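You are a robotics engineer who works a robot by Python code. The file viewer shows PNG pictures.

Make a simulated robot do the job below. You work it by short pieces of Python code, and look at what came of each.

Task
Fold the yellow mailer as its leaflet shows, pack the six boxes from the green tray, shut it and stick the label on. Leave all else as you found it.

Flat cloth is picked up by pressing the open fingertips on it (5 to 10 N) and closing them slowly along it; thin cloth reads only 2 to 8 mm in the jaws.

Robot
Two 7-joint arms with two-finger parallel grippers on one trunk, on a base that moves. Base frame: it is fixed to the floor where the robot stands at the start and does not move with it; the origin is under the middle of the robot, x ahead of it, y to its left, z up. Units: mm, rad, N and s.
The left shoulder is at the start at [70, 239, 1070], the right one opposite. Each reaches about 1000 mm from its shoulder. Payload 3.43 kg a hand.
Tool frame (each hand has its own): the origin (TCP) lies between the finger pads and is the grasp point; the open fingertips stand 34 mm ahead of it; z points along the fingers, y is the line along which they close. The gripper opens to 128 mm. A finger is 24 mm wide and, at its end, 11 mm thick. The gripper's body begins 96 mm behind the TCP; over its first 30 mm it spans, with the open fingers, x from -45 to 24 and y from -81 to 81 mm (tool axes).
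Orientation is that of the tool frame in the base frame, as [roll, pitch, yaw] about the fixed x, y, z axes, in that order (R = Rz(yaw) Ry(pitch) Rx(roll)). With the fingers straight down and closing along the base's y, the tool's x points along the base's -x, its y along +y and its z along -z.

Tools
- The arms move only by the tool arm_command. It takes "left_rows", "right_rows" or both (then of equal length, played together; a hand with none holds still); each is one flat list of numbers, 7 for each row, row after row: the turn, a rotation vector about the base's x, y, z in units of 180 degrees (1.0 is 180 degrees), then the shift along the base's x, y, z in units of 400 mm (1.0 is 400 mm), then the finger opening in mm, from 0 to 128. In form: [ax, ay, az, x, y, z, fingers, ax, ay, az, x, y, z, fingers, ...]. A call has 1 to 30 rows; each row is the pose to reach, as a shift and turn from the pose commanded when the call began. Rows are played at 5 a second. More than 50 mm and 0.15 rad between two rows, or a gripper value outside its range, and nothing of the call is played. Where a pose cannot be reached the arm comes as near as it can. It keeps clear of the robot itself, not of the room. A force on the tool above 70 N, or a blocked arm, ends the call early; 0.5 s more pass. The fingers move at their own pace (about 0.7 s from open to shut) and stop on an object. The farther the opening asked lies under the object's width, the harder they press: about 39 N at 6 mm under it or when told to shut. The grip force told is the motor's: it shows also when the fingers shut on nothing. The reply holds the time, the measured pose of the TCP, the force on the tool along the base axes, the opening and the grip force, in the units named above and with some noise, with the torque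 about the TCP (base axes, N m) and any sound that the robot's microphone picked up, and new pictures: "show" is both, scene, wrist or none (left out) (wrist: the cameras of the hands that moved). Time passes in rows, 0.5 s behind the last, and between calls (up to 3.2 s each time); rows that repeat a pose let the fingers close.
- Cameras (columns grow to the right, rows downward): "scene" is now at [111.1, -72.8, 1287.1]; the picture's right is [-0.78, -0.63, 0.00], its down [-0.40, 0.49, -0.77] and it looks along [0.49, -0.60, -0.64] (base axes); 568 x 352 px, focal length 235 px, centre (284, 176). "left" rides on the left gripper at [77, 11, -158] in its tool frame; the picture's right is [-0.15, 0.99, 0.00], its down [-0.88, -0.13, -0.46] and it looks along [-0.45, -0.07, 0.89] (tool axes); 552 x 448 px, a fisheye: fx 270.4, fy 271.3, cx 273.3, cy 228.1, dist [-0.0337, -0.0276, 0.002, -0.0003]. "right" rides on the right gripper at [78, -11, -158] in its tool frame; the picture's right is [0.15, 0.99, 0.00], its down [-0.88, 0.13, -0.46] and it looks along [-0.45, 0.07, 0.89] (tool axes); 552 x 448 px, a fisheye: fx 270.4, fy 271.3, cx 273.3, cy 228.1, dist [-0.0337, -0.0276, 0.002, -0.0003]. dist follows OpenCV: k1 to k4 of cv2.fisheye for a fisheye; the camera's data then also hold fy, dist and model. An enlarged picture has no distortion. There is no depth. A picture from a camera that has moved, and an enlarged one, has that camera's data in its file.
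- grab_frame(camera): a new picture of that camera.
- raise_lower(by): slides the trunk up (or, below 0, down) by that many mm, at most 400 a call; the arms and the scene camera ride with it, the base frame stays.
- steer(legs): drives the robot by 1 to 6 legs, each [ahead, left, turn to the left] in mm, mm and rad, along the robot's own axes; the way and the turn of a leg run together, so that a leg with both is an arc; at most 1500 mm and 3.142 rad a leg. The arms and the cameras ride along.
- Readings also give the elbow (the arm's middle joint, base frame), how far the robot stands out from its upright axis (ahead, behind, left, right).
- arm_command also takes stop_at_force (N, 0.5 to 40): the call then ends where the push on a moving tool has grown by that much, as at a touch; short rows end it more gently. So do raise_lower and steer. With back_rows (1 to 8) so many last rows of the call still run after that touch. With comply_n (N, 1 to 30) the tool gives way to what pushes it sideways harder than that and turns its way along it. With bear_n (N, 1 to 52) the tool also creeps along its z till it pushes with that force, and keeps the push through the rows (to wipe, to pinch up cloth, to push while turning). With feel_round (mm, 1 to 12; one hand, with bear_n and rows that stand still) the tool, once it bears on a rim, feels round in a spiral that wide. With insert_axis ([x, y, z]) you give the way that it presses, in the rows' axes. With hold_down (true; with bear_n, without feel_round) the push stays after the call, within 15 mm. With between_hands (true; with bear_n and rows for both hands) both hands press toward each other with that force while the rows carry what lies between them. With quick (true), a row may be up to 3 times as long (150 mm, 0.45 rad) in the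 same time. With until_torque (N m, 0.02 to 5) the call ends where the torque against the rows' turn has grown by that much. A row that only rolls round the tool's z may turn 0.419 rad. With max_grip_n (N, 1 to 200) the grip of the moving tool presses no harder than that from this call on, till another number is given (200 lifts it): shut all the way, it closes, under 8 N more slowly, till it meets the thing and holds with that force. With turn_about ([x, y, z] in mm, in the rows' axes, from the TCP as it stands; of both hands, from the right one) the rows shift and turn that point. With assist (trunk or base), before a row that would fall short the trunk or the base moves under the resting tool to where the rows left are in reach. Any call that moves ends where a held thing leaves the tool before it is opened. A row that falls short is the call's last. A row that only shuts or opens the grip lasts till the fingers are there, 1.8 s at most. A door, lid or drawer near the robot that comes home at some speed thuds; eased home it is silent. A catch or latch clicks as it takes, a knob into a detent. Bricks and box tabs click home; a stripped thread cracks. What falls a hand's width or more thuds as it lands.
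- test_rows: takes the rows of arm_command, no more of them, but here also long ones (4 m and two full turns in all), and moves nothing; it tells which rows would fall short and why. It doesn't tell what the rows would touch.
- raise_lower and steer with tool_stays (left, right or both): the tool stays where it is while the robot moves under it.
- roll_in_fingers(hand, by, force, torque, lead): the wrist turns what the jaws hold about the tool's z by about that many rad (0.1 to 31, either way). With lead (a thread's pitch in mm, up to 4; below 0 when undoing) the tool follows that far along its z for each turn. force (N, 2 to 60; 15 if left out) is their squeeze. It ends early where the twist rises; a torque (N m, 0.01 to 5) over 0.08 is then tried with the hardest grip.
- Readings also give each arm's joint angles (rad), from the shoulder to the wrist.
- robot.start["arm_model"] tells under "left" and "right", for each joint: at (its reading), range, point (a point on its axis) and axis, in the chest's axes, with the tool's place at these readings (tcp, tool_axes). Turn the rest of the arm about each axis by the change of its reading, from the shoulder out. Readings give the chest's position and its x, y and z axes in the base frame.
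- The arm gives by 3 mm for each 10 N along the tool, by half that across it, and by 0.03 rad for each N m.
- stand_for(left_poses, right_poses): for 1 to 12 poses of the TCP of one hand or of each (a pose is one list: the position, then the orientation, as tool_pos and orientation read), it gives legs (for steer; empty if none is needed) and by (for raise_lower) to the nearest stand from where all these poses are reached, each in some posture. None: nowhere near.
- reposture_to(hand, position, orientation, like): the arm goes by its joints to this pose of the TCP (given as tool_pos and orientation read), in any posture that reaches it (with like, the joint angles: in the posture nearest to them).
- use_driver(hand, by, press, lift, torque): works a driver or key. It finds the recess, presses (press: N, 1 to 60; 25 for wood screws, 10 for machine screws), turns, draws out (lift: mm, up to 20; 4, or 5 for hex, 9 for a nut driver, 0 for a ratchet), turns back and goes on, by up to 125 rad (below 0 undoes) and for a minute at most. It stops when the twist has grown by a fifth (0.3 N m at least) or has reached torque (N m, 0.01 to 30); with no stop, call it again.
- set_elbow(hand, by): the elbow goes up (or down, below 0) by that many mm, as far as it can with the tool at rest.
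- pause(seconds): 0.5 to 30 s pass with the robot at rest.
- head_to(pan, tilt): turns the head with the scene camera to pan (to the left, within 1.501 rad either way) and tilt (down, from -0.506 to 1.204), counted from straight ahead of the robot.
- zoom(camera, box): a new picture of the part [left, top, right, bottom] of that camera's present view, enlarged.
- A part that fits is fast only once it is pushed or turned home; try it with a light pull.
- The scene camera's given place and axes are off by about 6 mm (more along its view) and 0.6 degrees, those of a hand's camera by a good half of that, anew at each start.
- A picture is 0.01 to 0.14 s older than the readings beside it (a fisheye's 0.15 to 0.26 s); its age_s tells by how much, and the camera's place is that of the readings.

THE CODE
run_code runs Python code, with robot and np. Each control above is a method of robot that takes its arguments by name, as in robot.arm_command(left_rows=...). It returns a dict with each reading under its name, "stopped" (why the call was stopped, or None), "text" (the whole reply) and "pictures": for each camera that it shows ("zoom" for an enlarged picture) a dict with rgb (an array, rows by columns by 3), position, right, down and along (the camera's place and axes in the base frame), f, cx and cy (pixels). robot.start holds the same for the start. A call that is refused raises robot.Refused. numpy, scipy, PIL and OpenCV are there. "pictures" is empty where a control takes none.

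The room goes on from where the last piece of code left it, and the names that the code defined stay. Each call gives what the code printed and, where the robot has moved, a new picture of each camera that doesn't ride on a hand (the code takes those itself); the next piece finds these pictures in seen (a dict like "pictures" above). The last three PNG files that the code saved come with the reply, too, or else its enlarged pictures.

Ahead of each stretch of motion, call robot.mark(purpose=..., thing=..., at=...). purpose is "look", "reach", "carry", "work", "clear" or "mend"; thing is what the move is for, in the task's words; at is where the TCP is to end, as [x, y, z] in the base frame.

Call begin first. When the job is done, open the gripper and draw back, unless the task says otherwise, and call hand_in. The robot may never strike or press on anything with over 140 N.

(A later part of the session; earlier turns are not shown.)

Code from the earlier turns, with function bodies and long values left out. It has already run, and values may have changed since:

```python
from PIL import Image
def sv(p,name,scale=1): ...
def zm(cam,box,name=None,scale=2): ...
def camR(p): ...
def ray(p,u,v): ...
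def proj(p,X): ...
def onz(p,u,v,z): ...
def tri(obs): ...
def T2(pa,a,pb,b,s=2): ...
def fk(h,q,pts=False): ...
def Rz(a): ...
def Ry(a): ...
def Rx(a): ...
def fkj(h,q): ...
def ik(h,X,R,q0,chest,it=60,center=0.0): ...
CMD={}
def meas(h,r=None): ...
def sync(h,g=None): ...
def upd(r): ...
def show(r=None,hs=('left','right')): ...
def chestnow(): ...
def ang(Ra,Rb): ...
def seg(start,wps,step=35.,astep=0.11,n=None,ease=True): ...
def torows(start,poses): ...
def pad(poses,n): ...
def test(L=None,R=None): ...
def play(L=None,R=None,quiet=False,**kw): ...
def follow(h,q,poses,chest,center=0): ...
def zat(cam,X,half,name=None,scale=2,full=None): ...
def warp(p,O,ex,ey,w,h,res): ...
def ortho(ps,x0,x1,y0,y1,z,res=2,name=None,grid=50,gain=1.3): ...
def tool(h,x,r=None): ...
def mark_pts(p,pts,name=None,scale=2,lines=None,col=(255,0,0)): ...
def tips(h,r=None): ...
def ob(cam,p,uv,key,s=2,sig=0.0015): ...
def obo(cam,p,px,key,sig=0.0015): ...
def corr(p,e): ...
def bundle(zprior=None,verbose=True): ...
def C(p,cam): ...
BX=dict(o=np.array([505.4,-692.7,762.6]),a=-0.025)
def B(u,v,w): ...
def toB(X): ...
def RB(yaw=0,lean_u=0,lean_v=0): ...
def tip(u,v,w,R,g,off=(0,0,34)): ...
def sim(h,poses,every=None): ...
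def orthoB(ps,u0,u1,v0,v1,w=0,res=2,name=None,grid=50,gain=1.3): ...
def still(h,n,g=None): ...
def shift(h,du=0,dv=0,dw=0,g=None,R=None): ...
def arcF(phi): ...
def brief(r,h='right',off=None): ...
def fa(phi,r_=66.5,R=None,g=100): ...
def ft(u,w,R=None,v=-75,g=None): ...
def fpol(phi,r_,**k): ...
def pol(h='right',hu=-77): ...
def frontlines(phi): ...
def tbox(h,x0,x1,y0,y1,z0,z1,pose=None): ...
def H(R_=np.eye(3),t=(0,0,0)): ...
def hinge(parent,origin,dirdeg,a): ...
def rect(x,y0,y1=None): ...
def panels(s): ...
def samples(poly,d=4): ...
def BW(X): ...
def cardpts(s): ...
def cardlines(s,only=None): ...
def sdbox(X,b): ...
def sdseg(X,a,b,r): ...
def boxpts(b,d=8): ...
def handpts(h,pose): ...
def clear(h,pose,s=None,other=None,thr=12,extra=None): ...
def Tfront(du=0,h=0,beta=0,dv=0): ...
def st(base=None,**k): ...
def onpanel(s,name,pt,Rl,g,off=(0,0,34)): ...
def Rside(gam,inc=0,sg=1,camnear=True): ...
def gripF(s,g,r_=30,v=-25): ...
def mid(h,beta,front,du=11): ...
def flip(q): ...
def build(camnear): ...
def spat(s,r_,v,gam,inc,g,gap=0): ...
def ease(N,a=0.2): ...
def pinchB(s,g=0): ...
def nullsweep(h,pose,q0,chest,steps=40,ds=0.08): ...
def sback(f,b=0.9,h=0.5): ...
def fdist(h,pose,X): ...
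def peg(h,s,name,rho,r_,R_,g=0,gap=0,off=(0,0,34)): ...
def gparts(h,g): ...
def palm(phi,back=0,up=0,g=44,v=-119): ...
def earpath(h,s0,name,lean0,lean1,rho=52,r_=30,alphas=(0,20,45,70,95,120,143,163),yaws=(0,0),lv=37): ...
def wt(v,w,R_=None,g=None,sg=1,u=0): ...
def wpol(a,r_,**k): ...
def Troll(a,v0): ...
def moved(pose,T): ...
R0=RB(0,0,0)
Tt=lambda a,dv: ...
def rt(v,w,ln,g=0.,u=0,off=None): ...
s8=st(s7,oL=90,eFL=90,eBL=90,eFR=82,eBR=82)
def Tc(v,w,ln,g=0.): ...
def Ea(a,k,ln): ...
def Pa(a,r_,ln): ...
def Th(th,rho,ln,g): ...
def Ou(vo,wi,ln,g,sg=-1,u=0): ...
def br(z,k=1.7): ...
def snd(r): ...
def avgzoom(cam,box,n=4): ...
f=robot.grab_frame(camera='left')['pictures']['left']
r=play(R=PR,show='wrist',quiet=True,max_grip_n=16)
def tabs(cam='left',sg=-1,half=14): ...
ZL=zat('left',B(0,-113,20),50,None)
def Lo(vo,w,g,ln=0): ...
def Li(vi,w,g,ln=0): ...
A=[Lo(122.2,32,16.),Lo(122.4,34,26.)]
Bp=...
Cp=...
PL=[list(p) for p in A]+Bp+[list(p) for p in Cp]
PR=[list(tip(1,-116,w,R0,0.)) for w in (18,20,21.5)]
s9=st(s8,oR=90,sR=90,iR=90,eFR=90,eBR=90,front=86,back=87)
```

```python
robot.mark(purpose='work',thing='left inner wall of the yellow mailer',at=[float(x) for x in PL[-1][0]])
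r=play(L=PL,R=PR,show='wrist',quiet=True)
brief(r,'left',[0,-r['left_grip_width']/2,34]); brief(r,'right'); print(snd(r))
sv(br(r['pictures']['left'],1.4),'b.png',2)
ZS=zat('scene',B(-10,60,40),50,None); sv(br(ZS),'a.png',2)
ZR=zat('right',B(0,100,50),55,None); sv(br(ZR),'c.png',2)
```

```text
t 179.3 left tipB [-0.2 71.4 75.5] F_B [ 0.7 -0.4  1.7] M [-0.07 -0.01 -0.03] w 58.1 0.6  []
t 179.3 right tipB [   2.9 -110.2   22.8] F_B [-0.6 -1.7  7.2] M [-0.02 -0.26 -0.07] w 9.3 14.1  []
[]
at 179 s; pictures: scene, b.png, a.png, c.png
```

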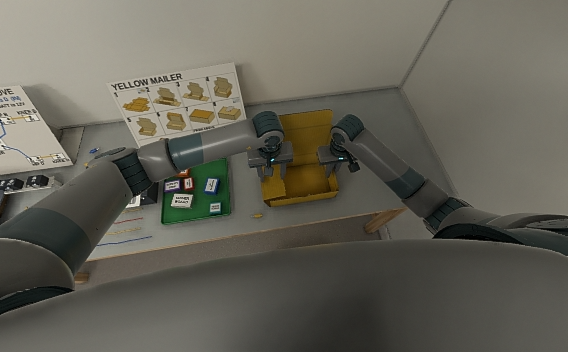

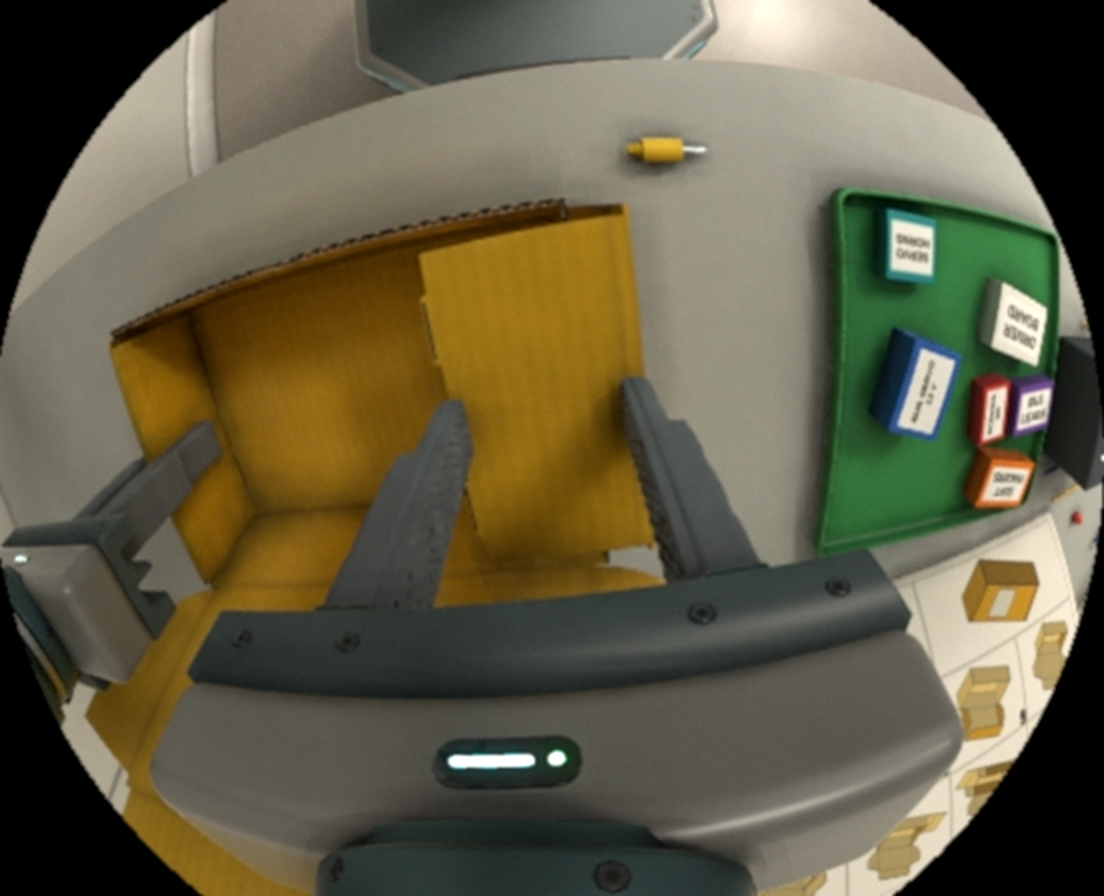

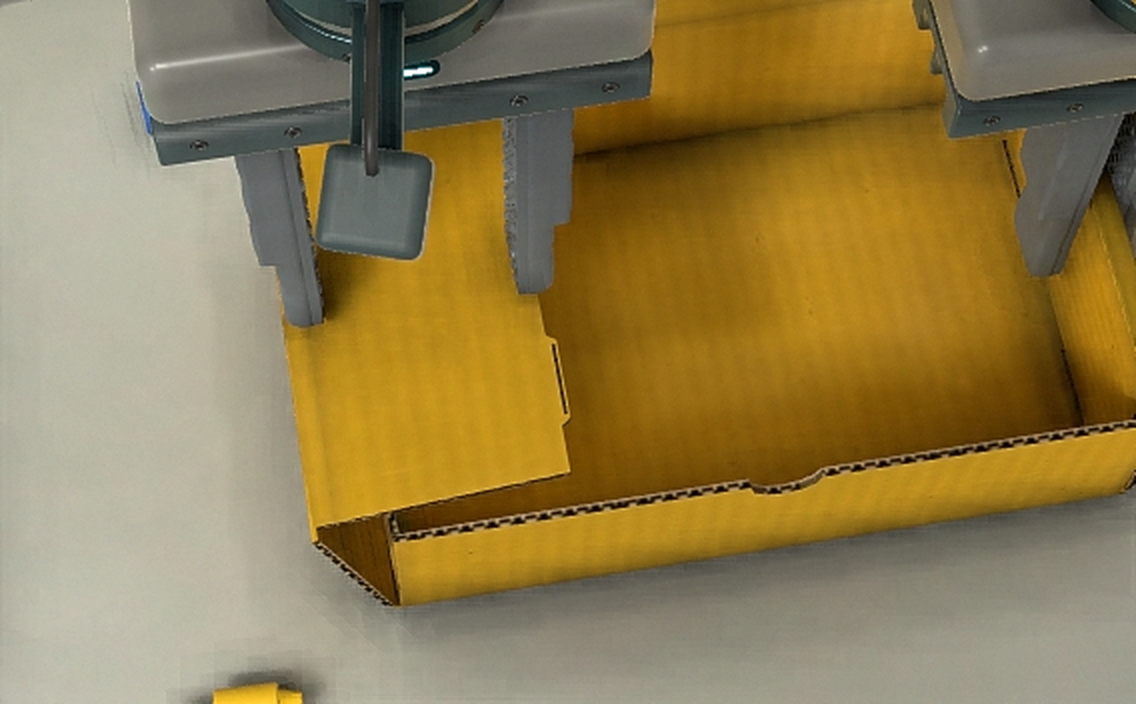

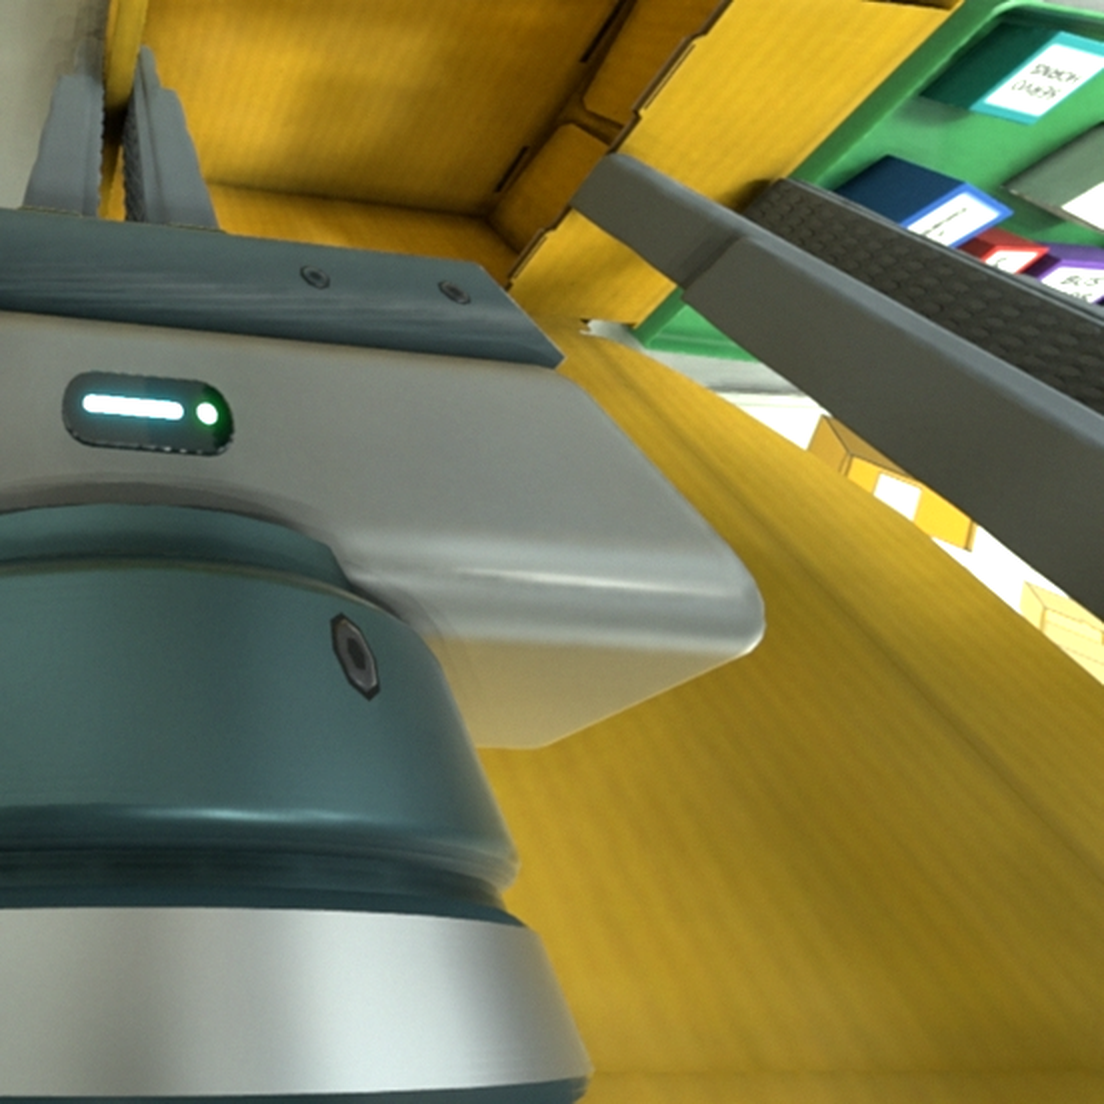

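```python
pL=C(r['pictures']['left'],'left'); pS=C(ZS,'scene')
for nm,a,b in [('outer top front',(628,204),(314,541)),('inner end front',(419,256),(569,472)),('front wall top left',(564,201),(393,538))]:
    X,e=tri([(pL,a[0]/2,a[1]/2),(pS,b[0]/2,b[1]/2)]); print(nm,toB(X).round(1),np.round(e,1))
print('front wall bottom left',toB(onz(pS,399/2,604/2,761)).round(1))
s=st(s9,oL=74,sL=85,iL=17)
mark_pts(br(pS),[],'a.png',2,lines=cardlines(s,['base','oL','sL','iL','front','back']))
mark_pts(br(pL),[],'b.png',2,lines=cardlines(s,['base','oL','sL','iL','front','back','iR']))
TR2f=r['pictures']['left']
TR2=zm('left',[415,90,520,260],'c.png',2)
```

```text
outer top front [-79.4 143.7  71. ] [0.6 0.6]
inner end front [-72.1  65.   75.3] [0.4 0.4]
front wall top left [-83.1 120.4  72.5] [0.4 0.4]
front wall bottom left [-77.9 120.9  -1.3]
at 179 s; pictures: a.png, b.png, c.png
```

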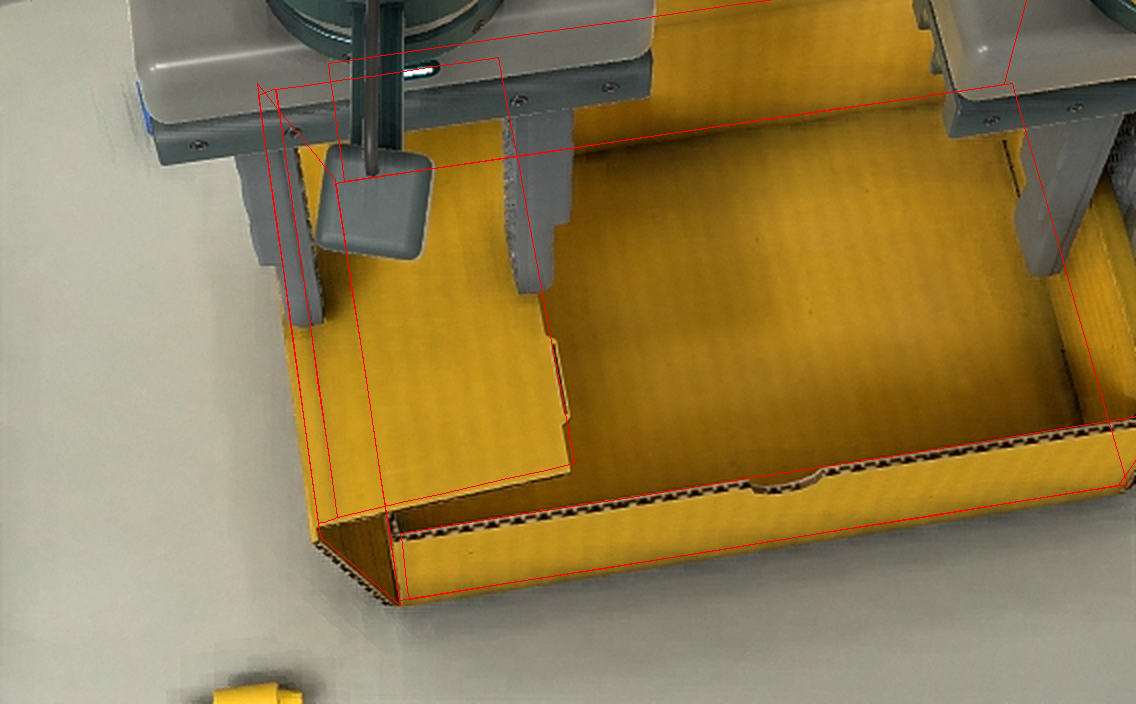

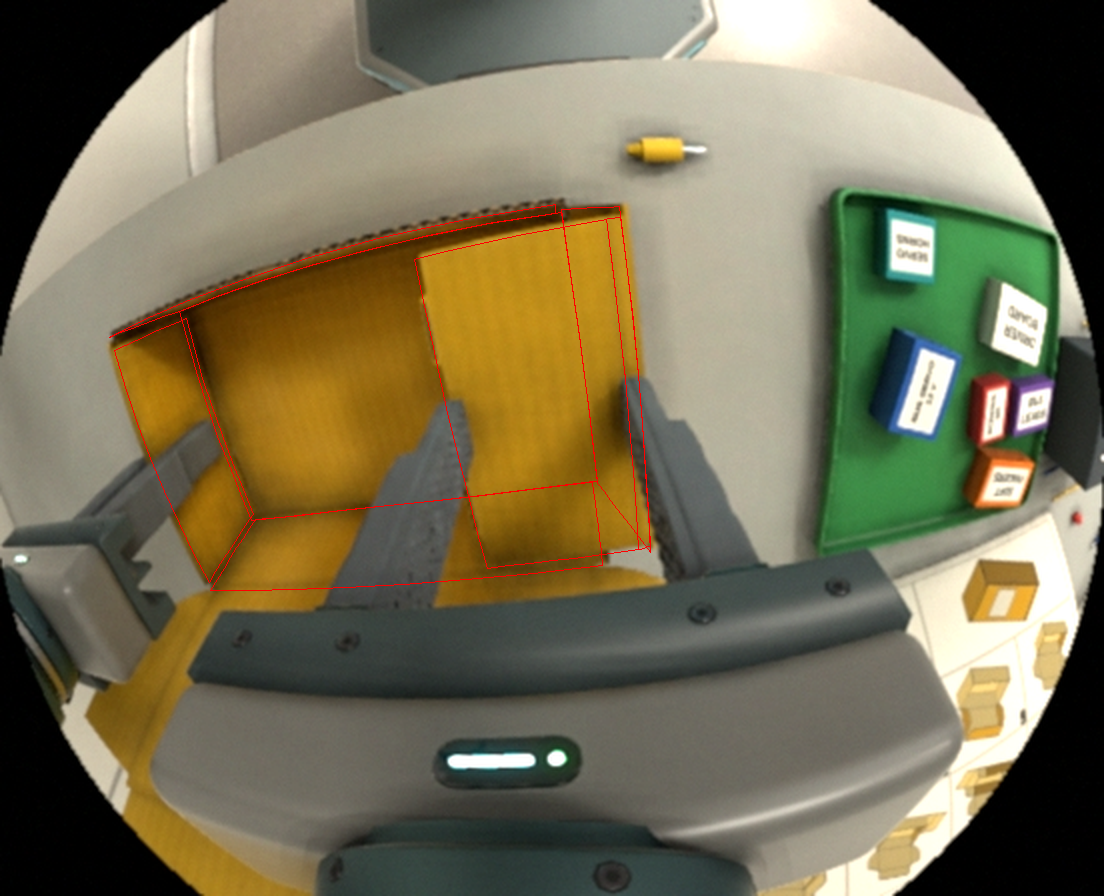

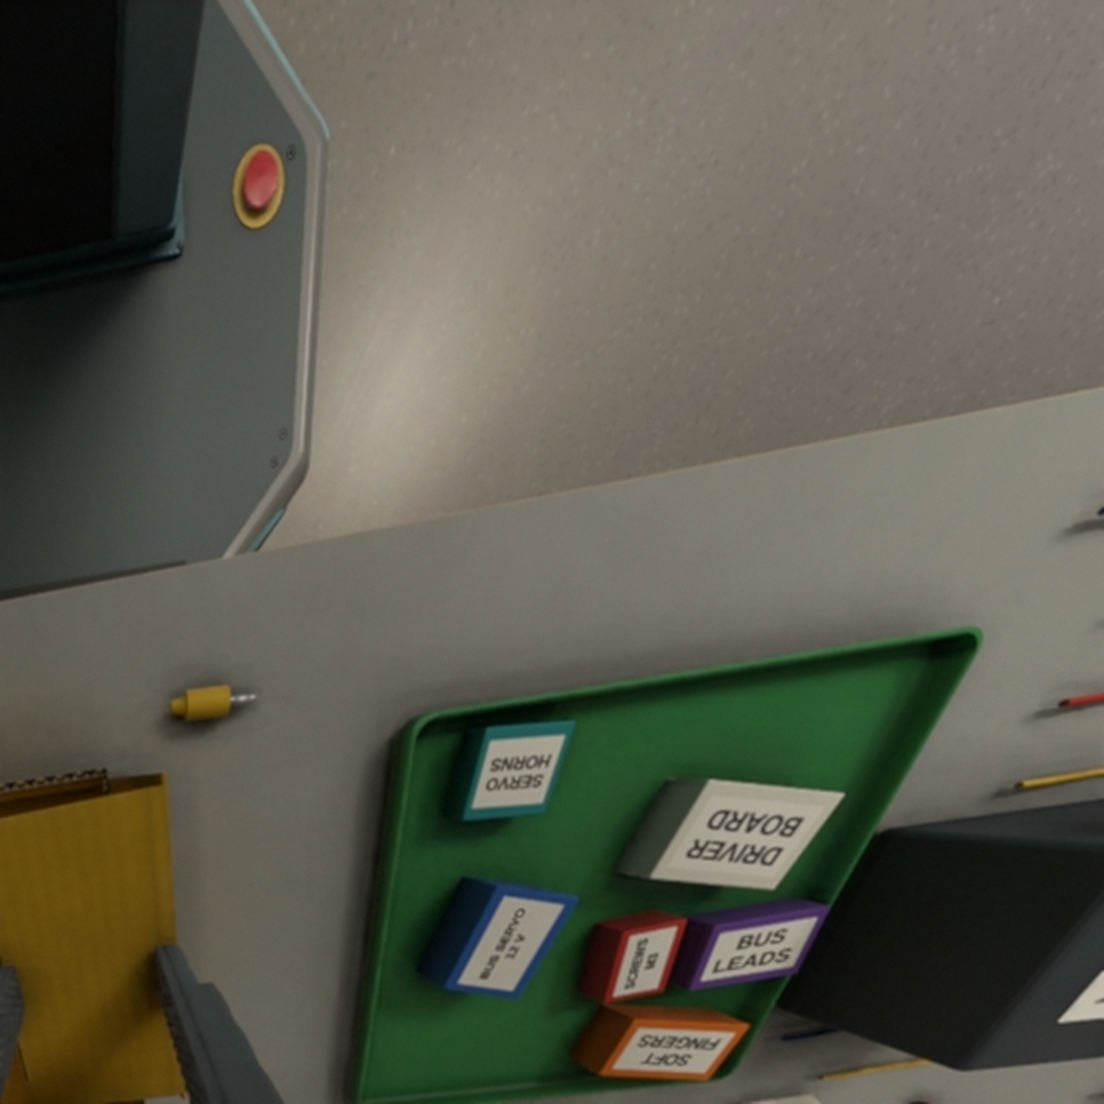

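```python
BX['o']=B(0,1.3,0)
PL=[Li(73,74.5,66.,0),Li(74,74.5,75.,0),Li(74.5,74.5,82.,1),Li(75,74,83.,5),Li(75,73.5,81.,9),Li(75,73,73.,12),Li(75,72.5,64.,13),Li(75,72,56.,13),Li(75.5,71,51.,13)]
PL=[list(p) for p in PL]
for i,p in enumerate(PL): print(i,toB(p[0]+p[1]@[0,p[2]/2,34]).round(),toB(p[0]+p[1]@[0,-p[2]/2,34]).round())
robot.mark(purpose='work',thing='left side wall of the yellow mailer',at=[float(x) for x in PL[-1][0]])
r=play(L=PL,show='wrist',quiet=True)
brief(r,'left',[0,-r['left_grip_width']/2,34]); brief(r,'right'); print(snd(r))
sv(br(r['pictures']['left'],1.4),'b.png',2)
ZS=zat('scene',B(-10,60,40),50,None); sv(br(ZS),'a.png',2)
```

```text
0 [  0. 139.  74.] [-0. 73. 74.]
1 [  0. 149.  74.] [ 0. 74. 74.]
2 [ -0. 156.  73.] [ 0. 74. 74.]
3 [ -0. 158.  67.] [-0. 75. 74.]
4 [  0. 155.  61.] [-0. 75. 74.]
5 [ -0. 146.  58.] [-0. 75. 73.]
6 [  0. 137.  58.] [-0. 75. 72.]
7 [ -0. 130.  59.] [-0. 75. 72.]
8 [ -0. 125.  60.] [-0. 76. 71.]
t 181.5 left tipB [-2.5 73.6 70.8] F_B [ 1.8 -1.2  1.7] M [-0.06 -0.06  0.03] w 51.3 0.7  []
t 181.5 right tipB [   2.7 -111.3   22.7] F_B [-1.2 -1.   6.3] M [-0.03 -0.22 -0.06] w 9.3 14.4  []
[]
at 182 s; pictures: scene, b.png, a.png
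```

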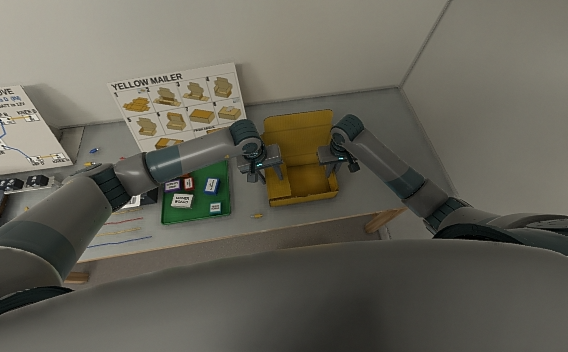

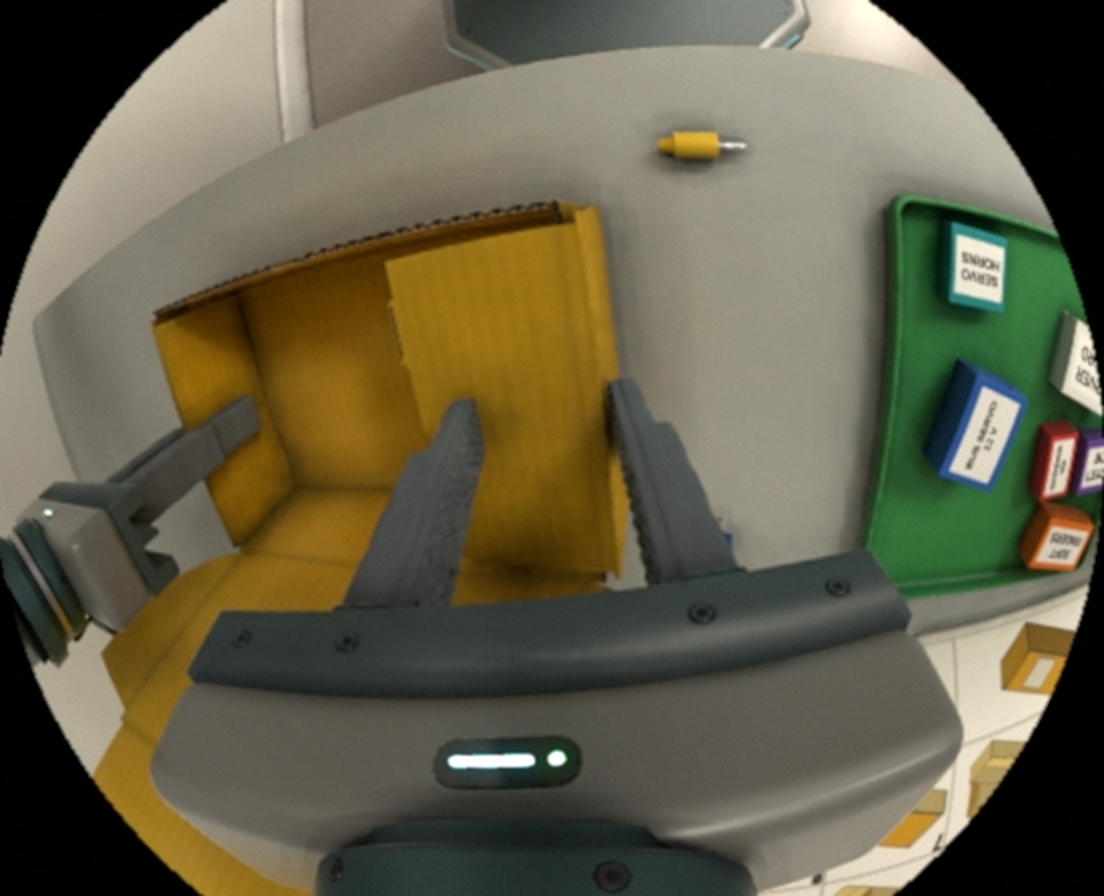

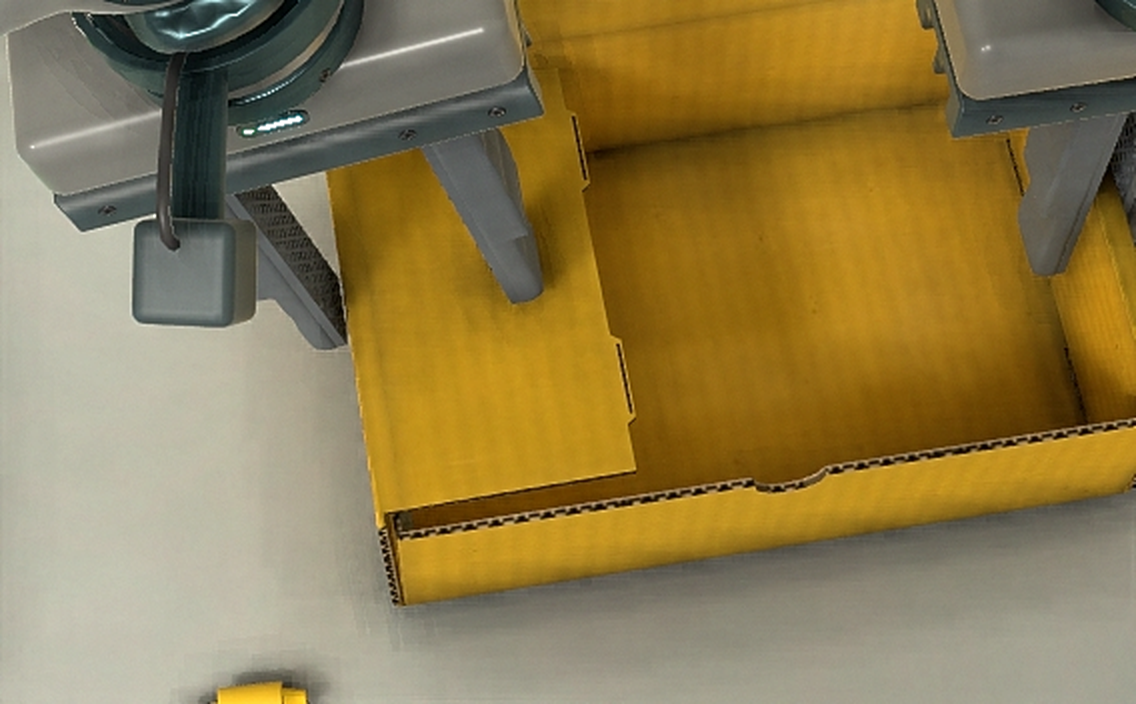

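```python
wp=[Ou(123,55,7,42.,1),Ou(122.3,39,2,37.,1),Ou(122,30,0,32.,1)]
PL=seg(CMD['left'],wp,step=9,astep=0.07)
PL+=[list(Ou(122,30,0,24.,1)),list(Ou(121.8,30.5,0,16.,1))]+[list(tip(0,v,31,R0,g)) for v,g in [(116,8.),(117,0.),(117,0.)]]
print(len(PL))
robot.mark(purpose='work',thing='left inner wall of the yellow mailer',at=[float(x) for x in PL[-1][0]])
r=play(L=PL,show='wrist',quiet=True)
brief(r,'left',[0,-r['left_grip_width']/2,34]); brief(r,'right'); print(snd(r))
sv(br(r['pictures']['left'],1.4),'b.png',2)
tabs('right',1)
ZR=zat('right',B(0,113,20),50,None); sv(br(ZR),'c.png',2)
```

```text
11
t 184.1 left tipB [ -1.8 107.7  34.7] F_B [ 2.8 -1.5  9. ] M [-0.55  0.07 -0.06] w 15.1 35.9  []
t 184.1 right tipB [   0.9 -113.6   23.1] F_B [ 1.7 -2.1  7.1] M [-0.07  0.08 -0.09] w 9.3 14.5  []
[]
at 184 s; pictures: scene, b.png, a.png, c.png
```

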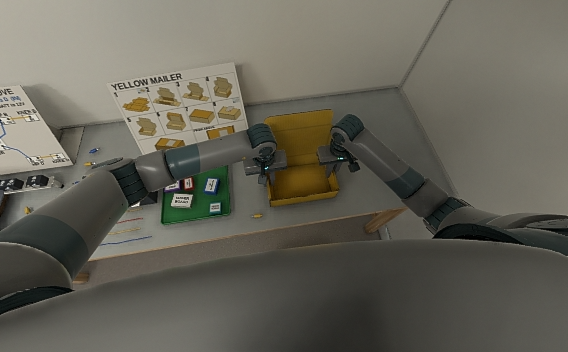

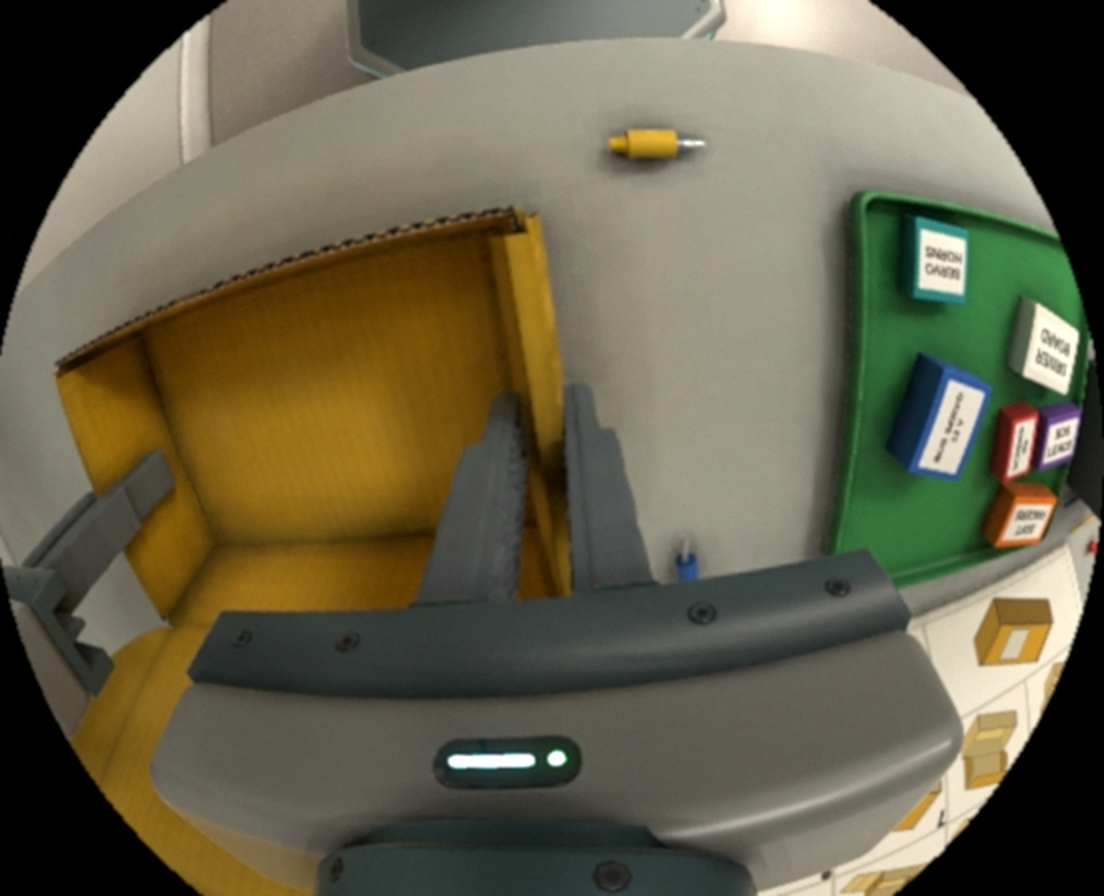

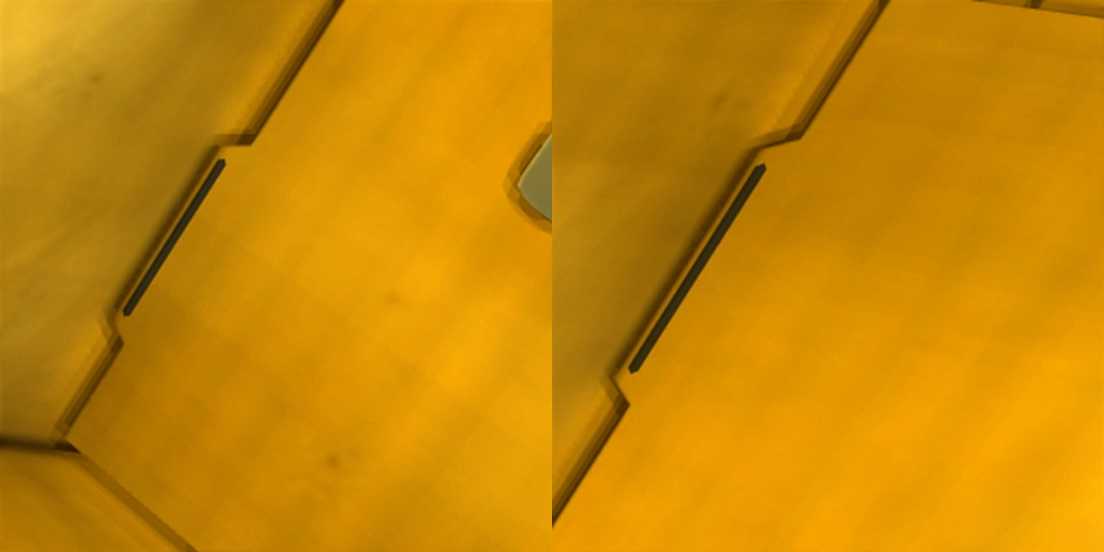

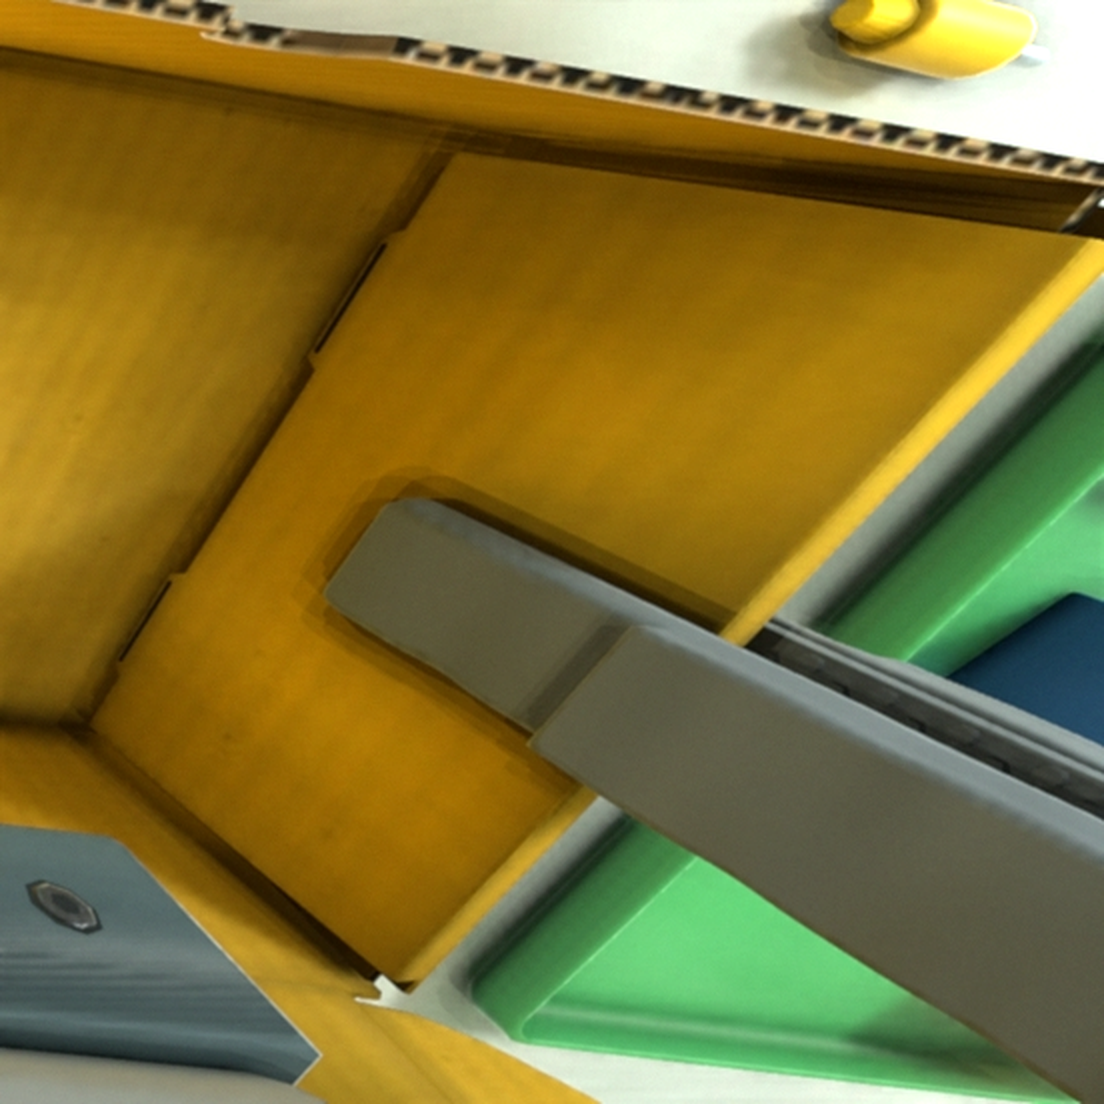

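```python
PL=[list(tip(0,v,w,RB(0,0,ln),0.)) for v,w,ln in [(116.3,33.5,1),(116.3,35.3,2.5),(116.5,35.8,3.5),(116.7,35.8,3.5),(116.7,35.8,3.5)]]
robot.mark(purpose='work',thing='left inner wall of the yellow mailer',at=[float(x) for x in PL[-1][0]])
r=play(L=PL,show='wrist',quiet=True)
brief(r,'left',[0,-r['left_grip_width']/2,34]); brief(r,'right'); print(snd(r))
tabs('right',1)
ZR=zat('right',B(0,113,20),50,None); sv(br(ZR),'c.png',2)
```

```text
t 185.3 left tipB [ -1.3 111.5  35. ] F_B [ 0.8  2.3 -0.8] M [ 0.14 -0.08  0.02] w 10.3 38.0  []
t 185.3 right tipB [   1.5 -112.2   22.7] F_B [-1.2 -2.3  7. ] M [-0.07 -0.09 -0.03] w 9.3 13.5  []
[]
at 185 s; pictures: scene, a.png, c.png
```

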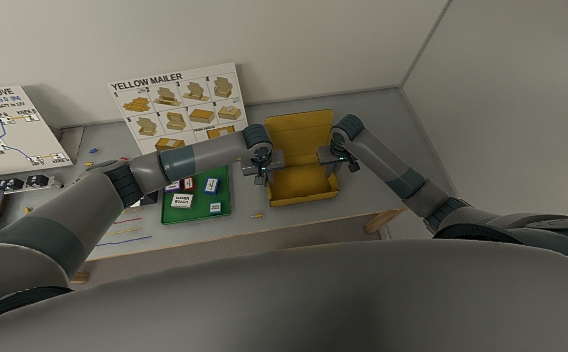

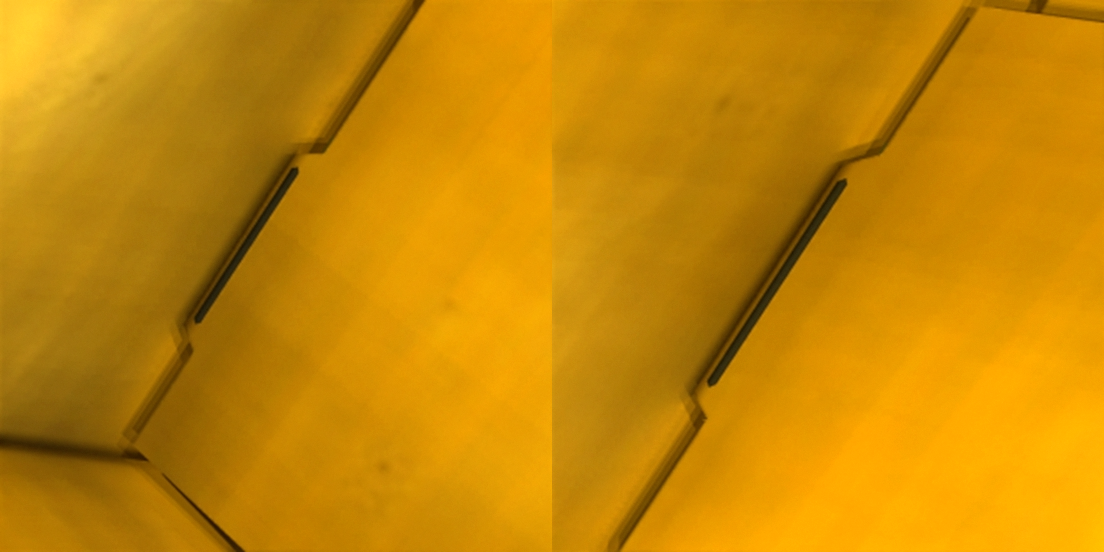

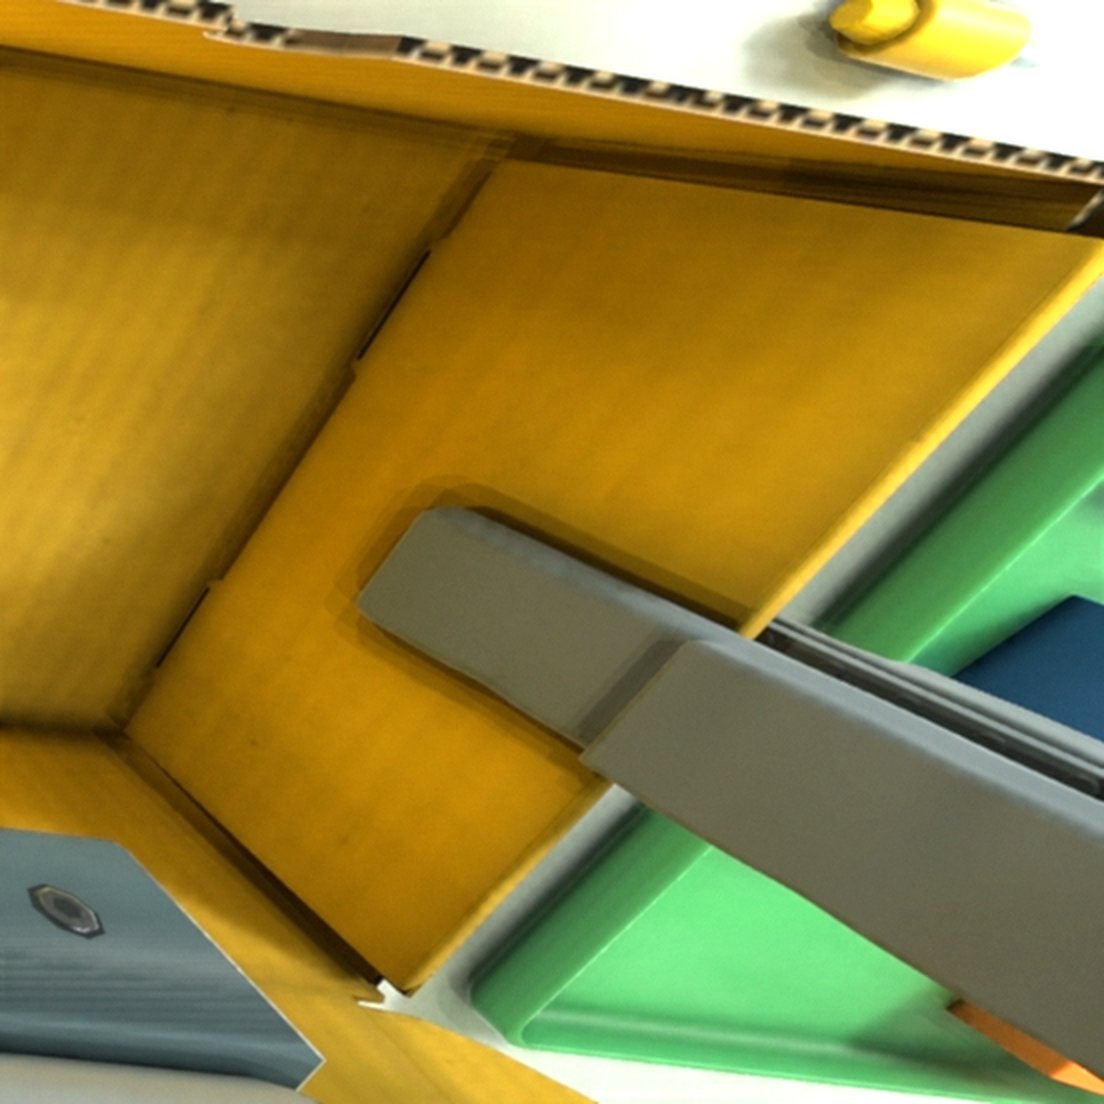

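```python
PL=[list(tip(0,v,w,RB(0,0,ln),0.)) for v,w,ln in [(116.6,35.8,2.2),(116.6,35.7,0.7),(116.6,35.6,-0.6),(116.6,35.6,-0.6)]]
robot.mark(purpose='work',thing='left inner wall of the yellow mailer',at=[float(x) for x in PL[-1][0]])
r=play(L=PL,show='wrist',quiet=True)
brief(r,'left',[0,-r['left_grip_width']/2,34]); brief(r,'right'); print(snd(r))
tabs('right',1)
```

```text
t 186.2 left tipB [ -1.6 112.8  36.9] F_B [0.4 5.2 0.9] M [-0.22  0.08 -0.02] w 8.7 32.7  []
t 186.2 right tipB [   1.5 -112.3   22.6] F_B [ 0.3 -3.6  7.1] M [ 0.05 -0.02 -0.05] w 9.3 13.9  []
[]
at 186 s; pictures: scene, a.png
```

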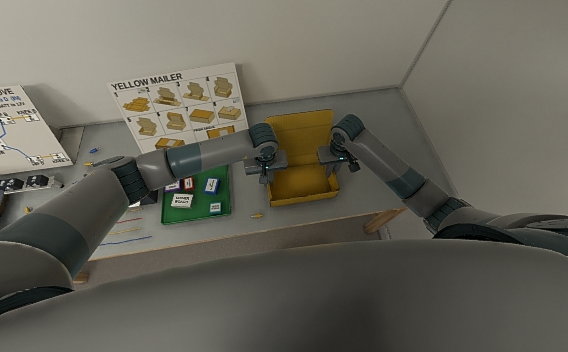

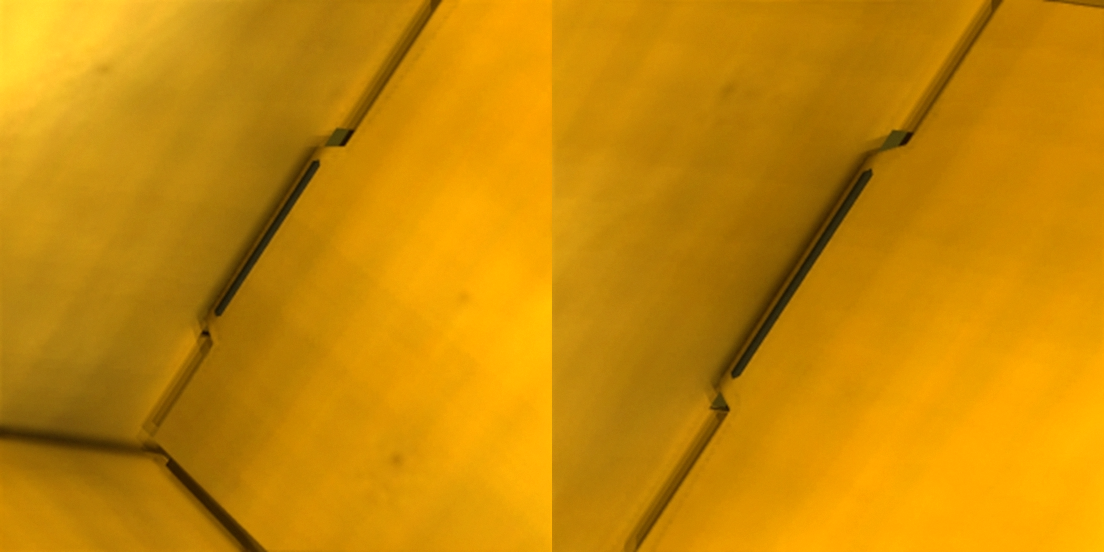

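```python
PL=[list(tip(0,v,w,RB(0,0,ln),0.)) for v,w,ln in [(118,35.9,-1.4),(119.5,36.2,-2.2),(120.3,36.3,-2.6),(120.3,36.3,-2.6)]]
robot.mark(purpose='work',thing='left inner wall of the yellow mailer',at=[float(x) for x in PL[-1][0]])
r=play(L=PL,show='wrist',quiet=True)
brief(r,'left',[0,-r['left_grip_width']/2,34]); brief(r,'right'); print(snd(r))
tabs('right',1)
```

```text
t 187.2 left tipB [ -0.9 114.3  37.6] F_B [ 0.8 -0.7  1.6] M [-0.72  0.19  0.04] w 8.3 30.7  []
t 187.2 right tipB [   1.5 -112.5   22.6] F_B [-0.  -2.5  7.2] M [ 0.04 -0.12 -0.06] w 9.3 14.1  []
[]
at 187 s; pictures: scene, a.png
```

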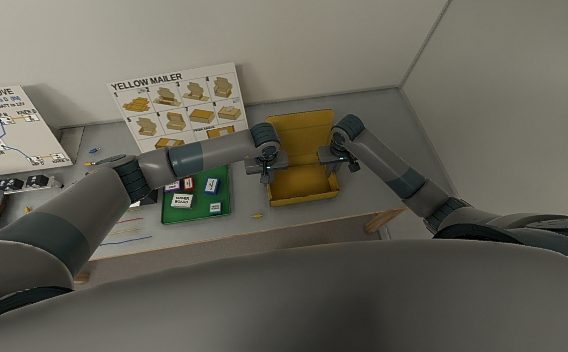

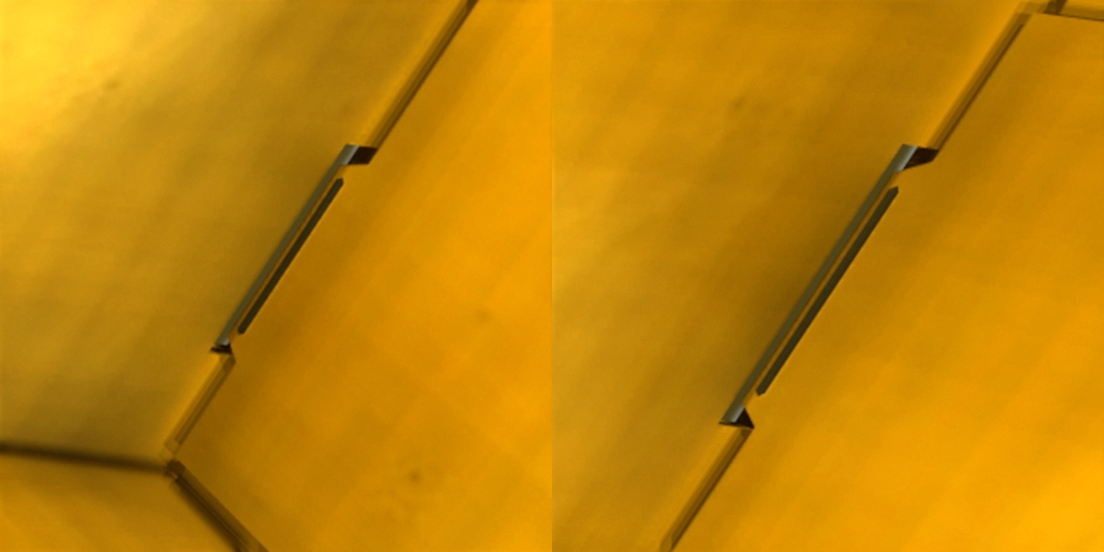

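```python
PL=[list(tip(0,v,w,RB(0,0,ln),0.)) for v,w,ln in [(120.2,33,-2.4),(120,30,-2.1),(119.8,27,-1.8),(119.6,24.5,-1.6),(119.5,23,-1.5),(119.5,23,-1.5)]]
robot.mark(purpose='work',thing='left inner wall of the yellow mailer',at=[float(x) for x in PL[-1][0]])
r=play(L=PL,show='wrist',quiet=True,max_grip_n=16)
brief(r,'left',[0,-r['left_grip_width']/2,34]); brief(r,'right'); print(snd(r))
tabs('right',1)
```

```text
t 188.5 left tipB [ -0.6 113.9  33.4] F_B [-6.4  2.4 25.8] M [-0.32  0.09  0.02] w 8.9 18.5  ['heard: click, click']
t 188.5 right tipB [   1.5 -112.2   22.6] F_B [ 2.3 -1.7  6.5] M [-0.04  0.16 -0.02] w 9.3 13.4  ['heard: click, click']
['heard: click, click']
at 189 s; pictures: scene, a.png
```

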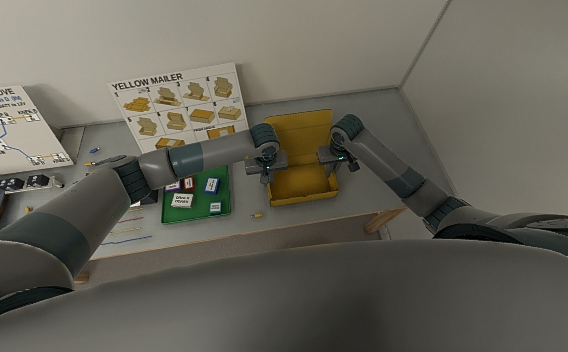

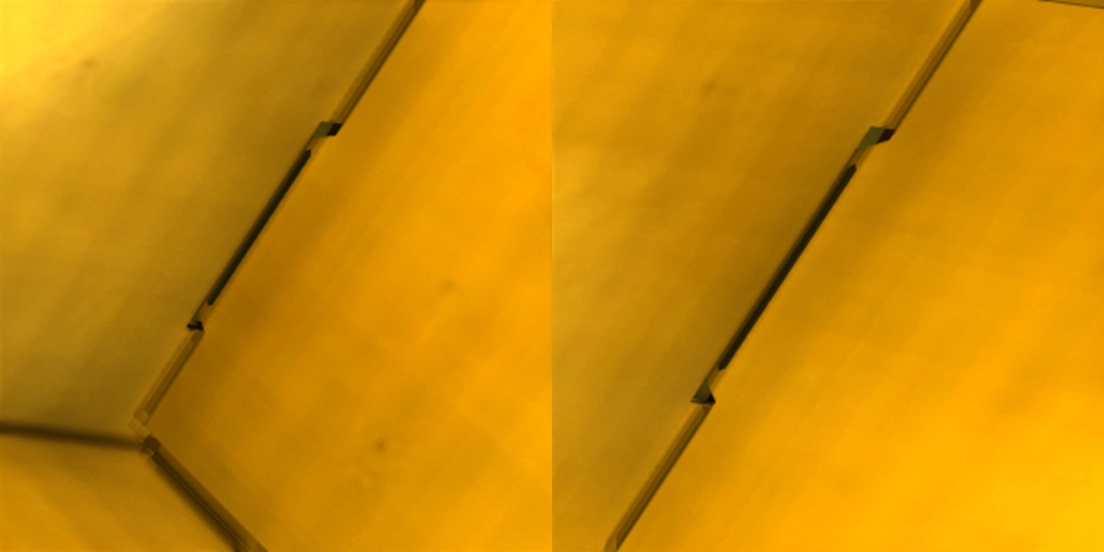

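```python
TS=avgzoom('scene',[152,160,248,228],3); sv(br(TS,1.5),'a.png',2)
f=robot.grab_frame(camera='left')['pictures']['left']
TL=avgzoom('left',[445,150,525,270],3); sv(br(TL,1.5),'b.png',2); print(TL['f'])
sv(f,'c.png',2)
```

```text
621.3
at 189 s; pictures: a.png, b.png, c.png
```

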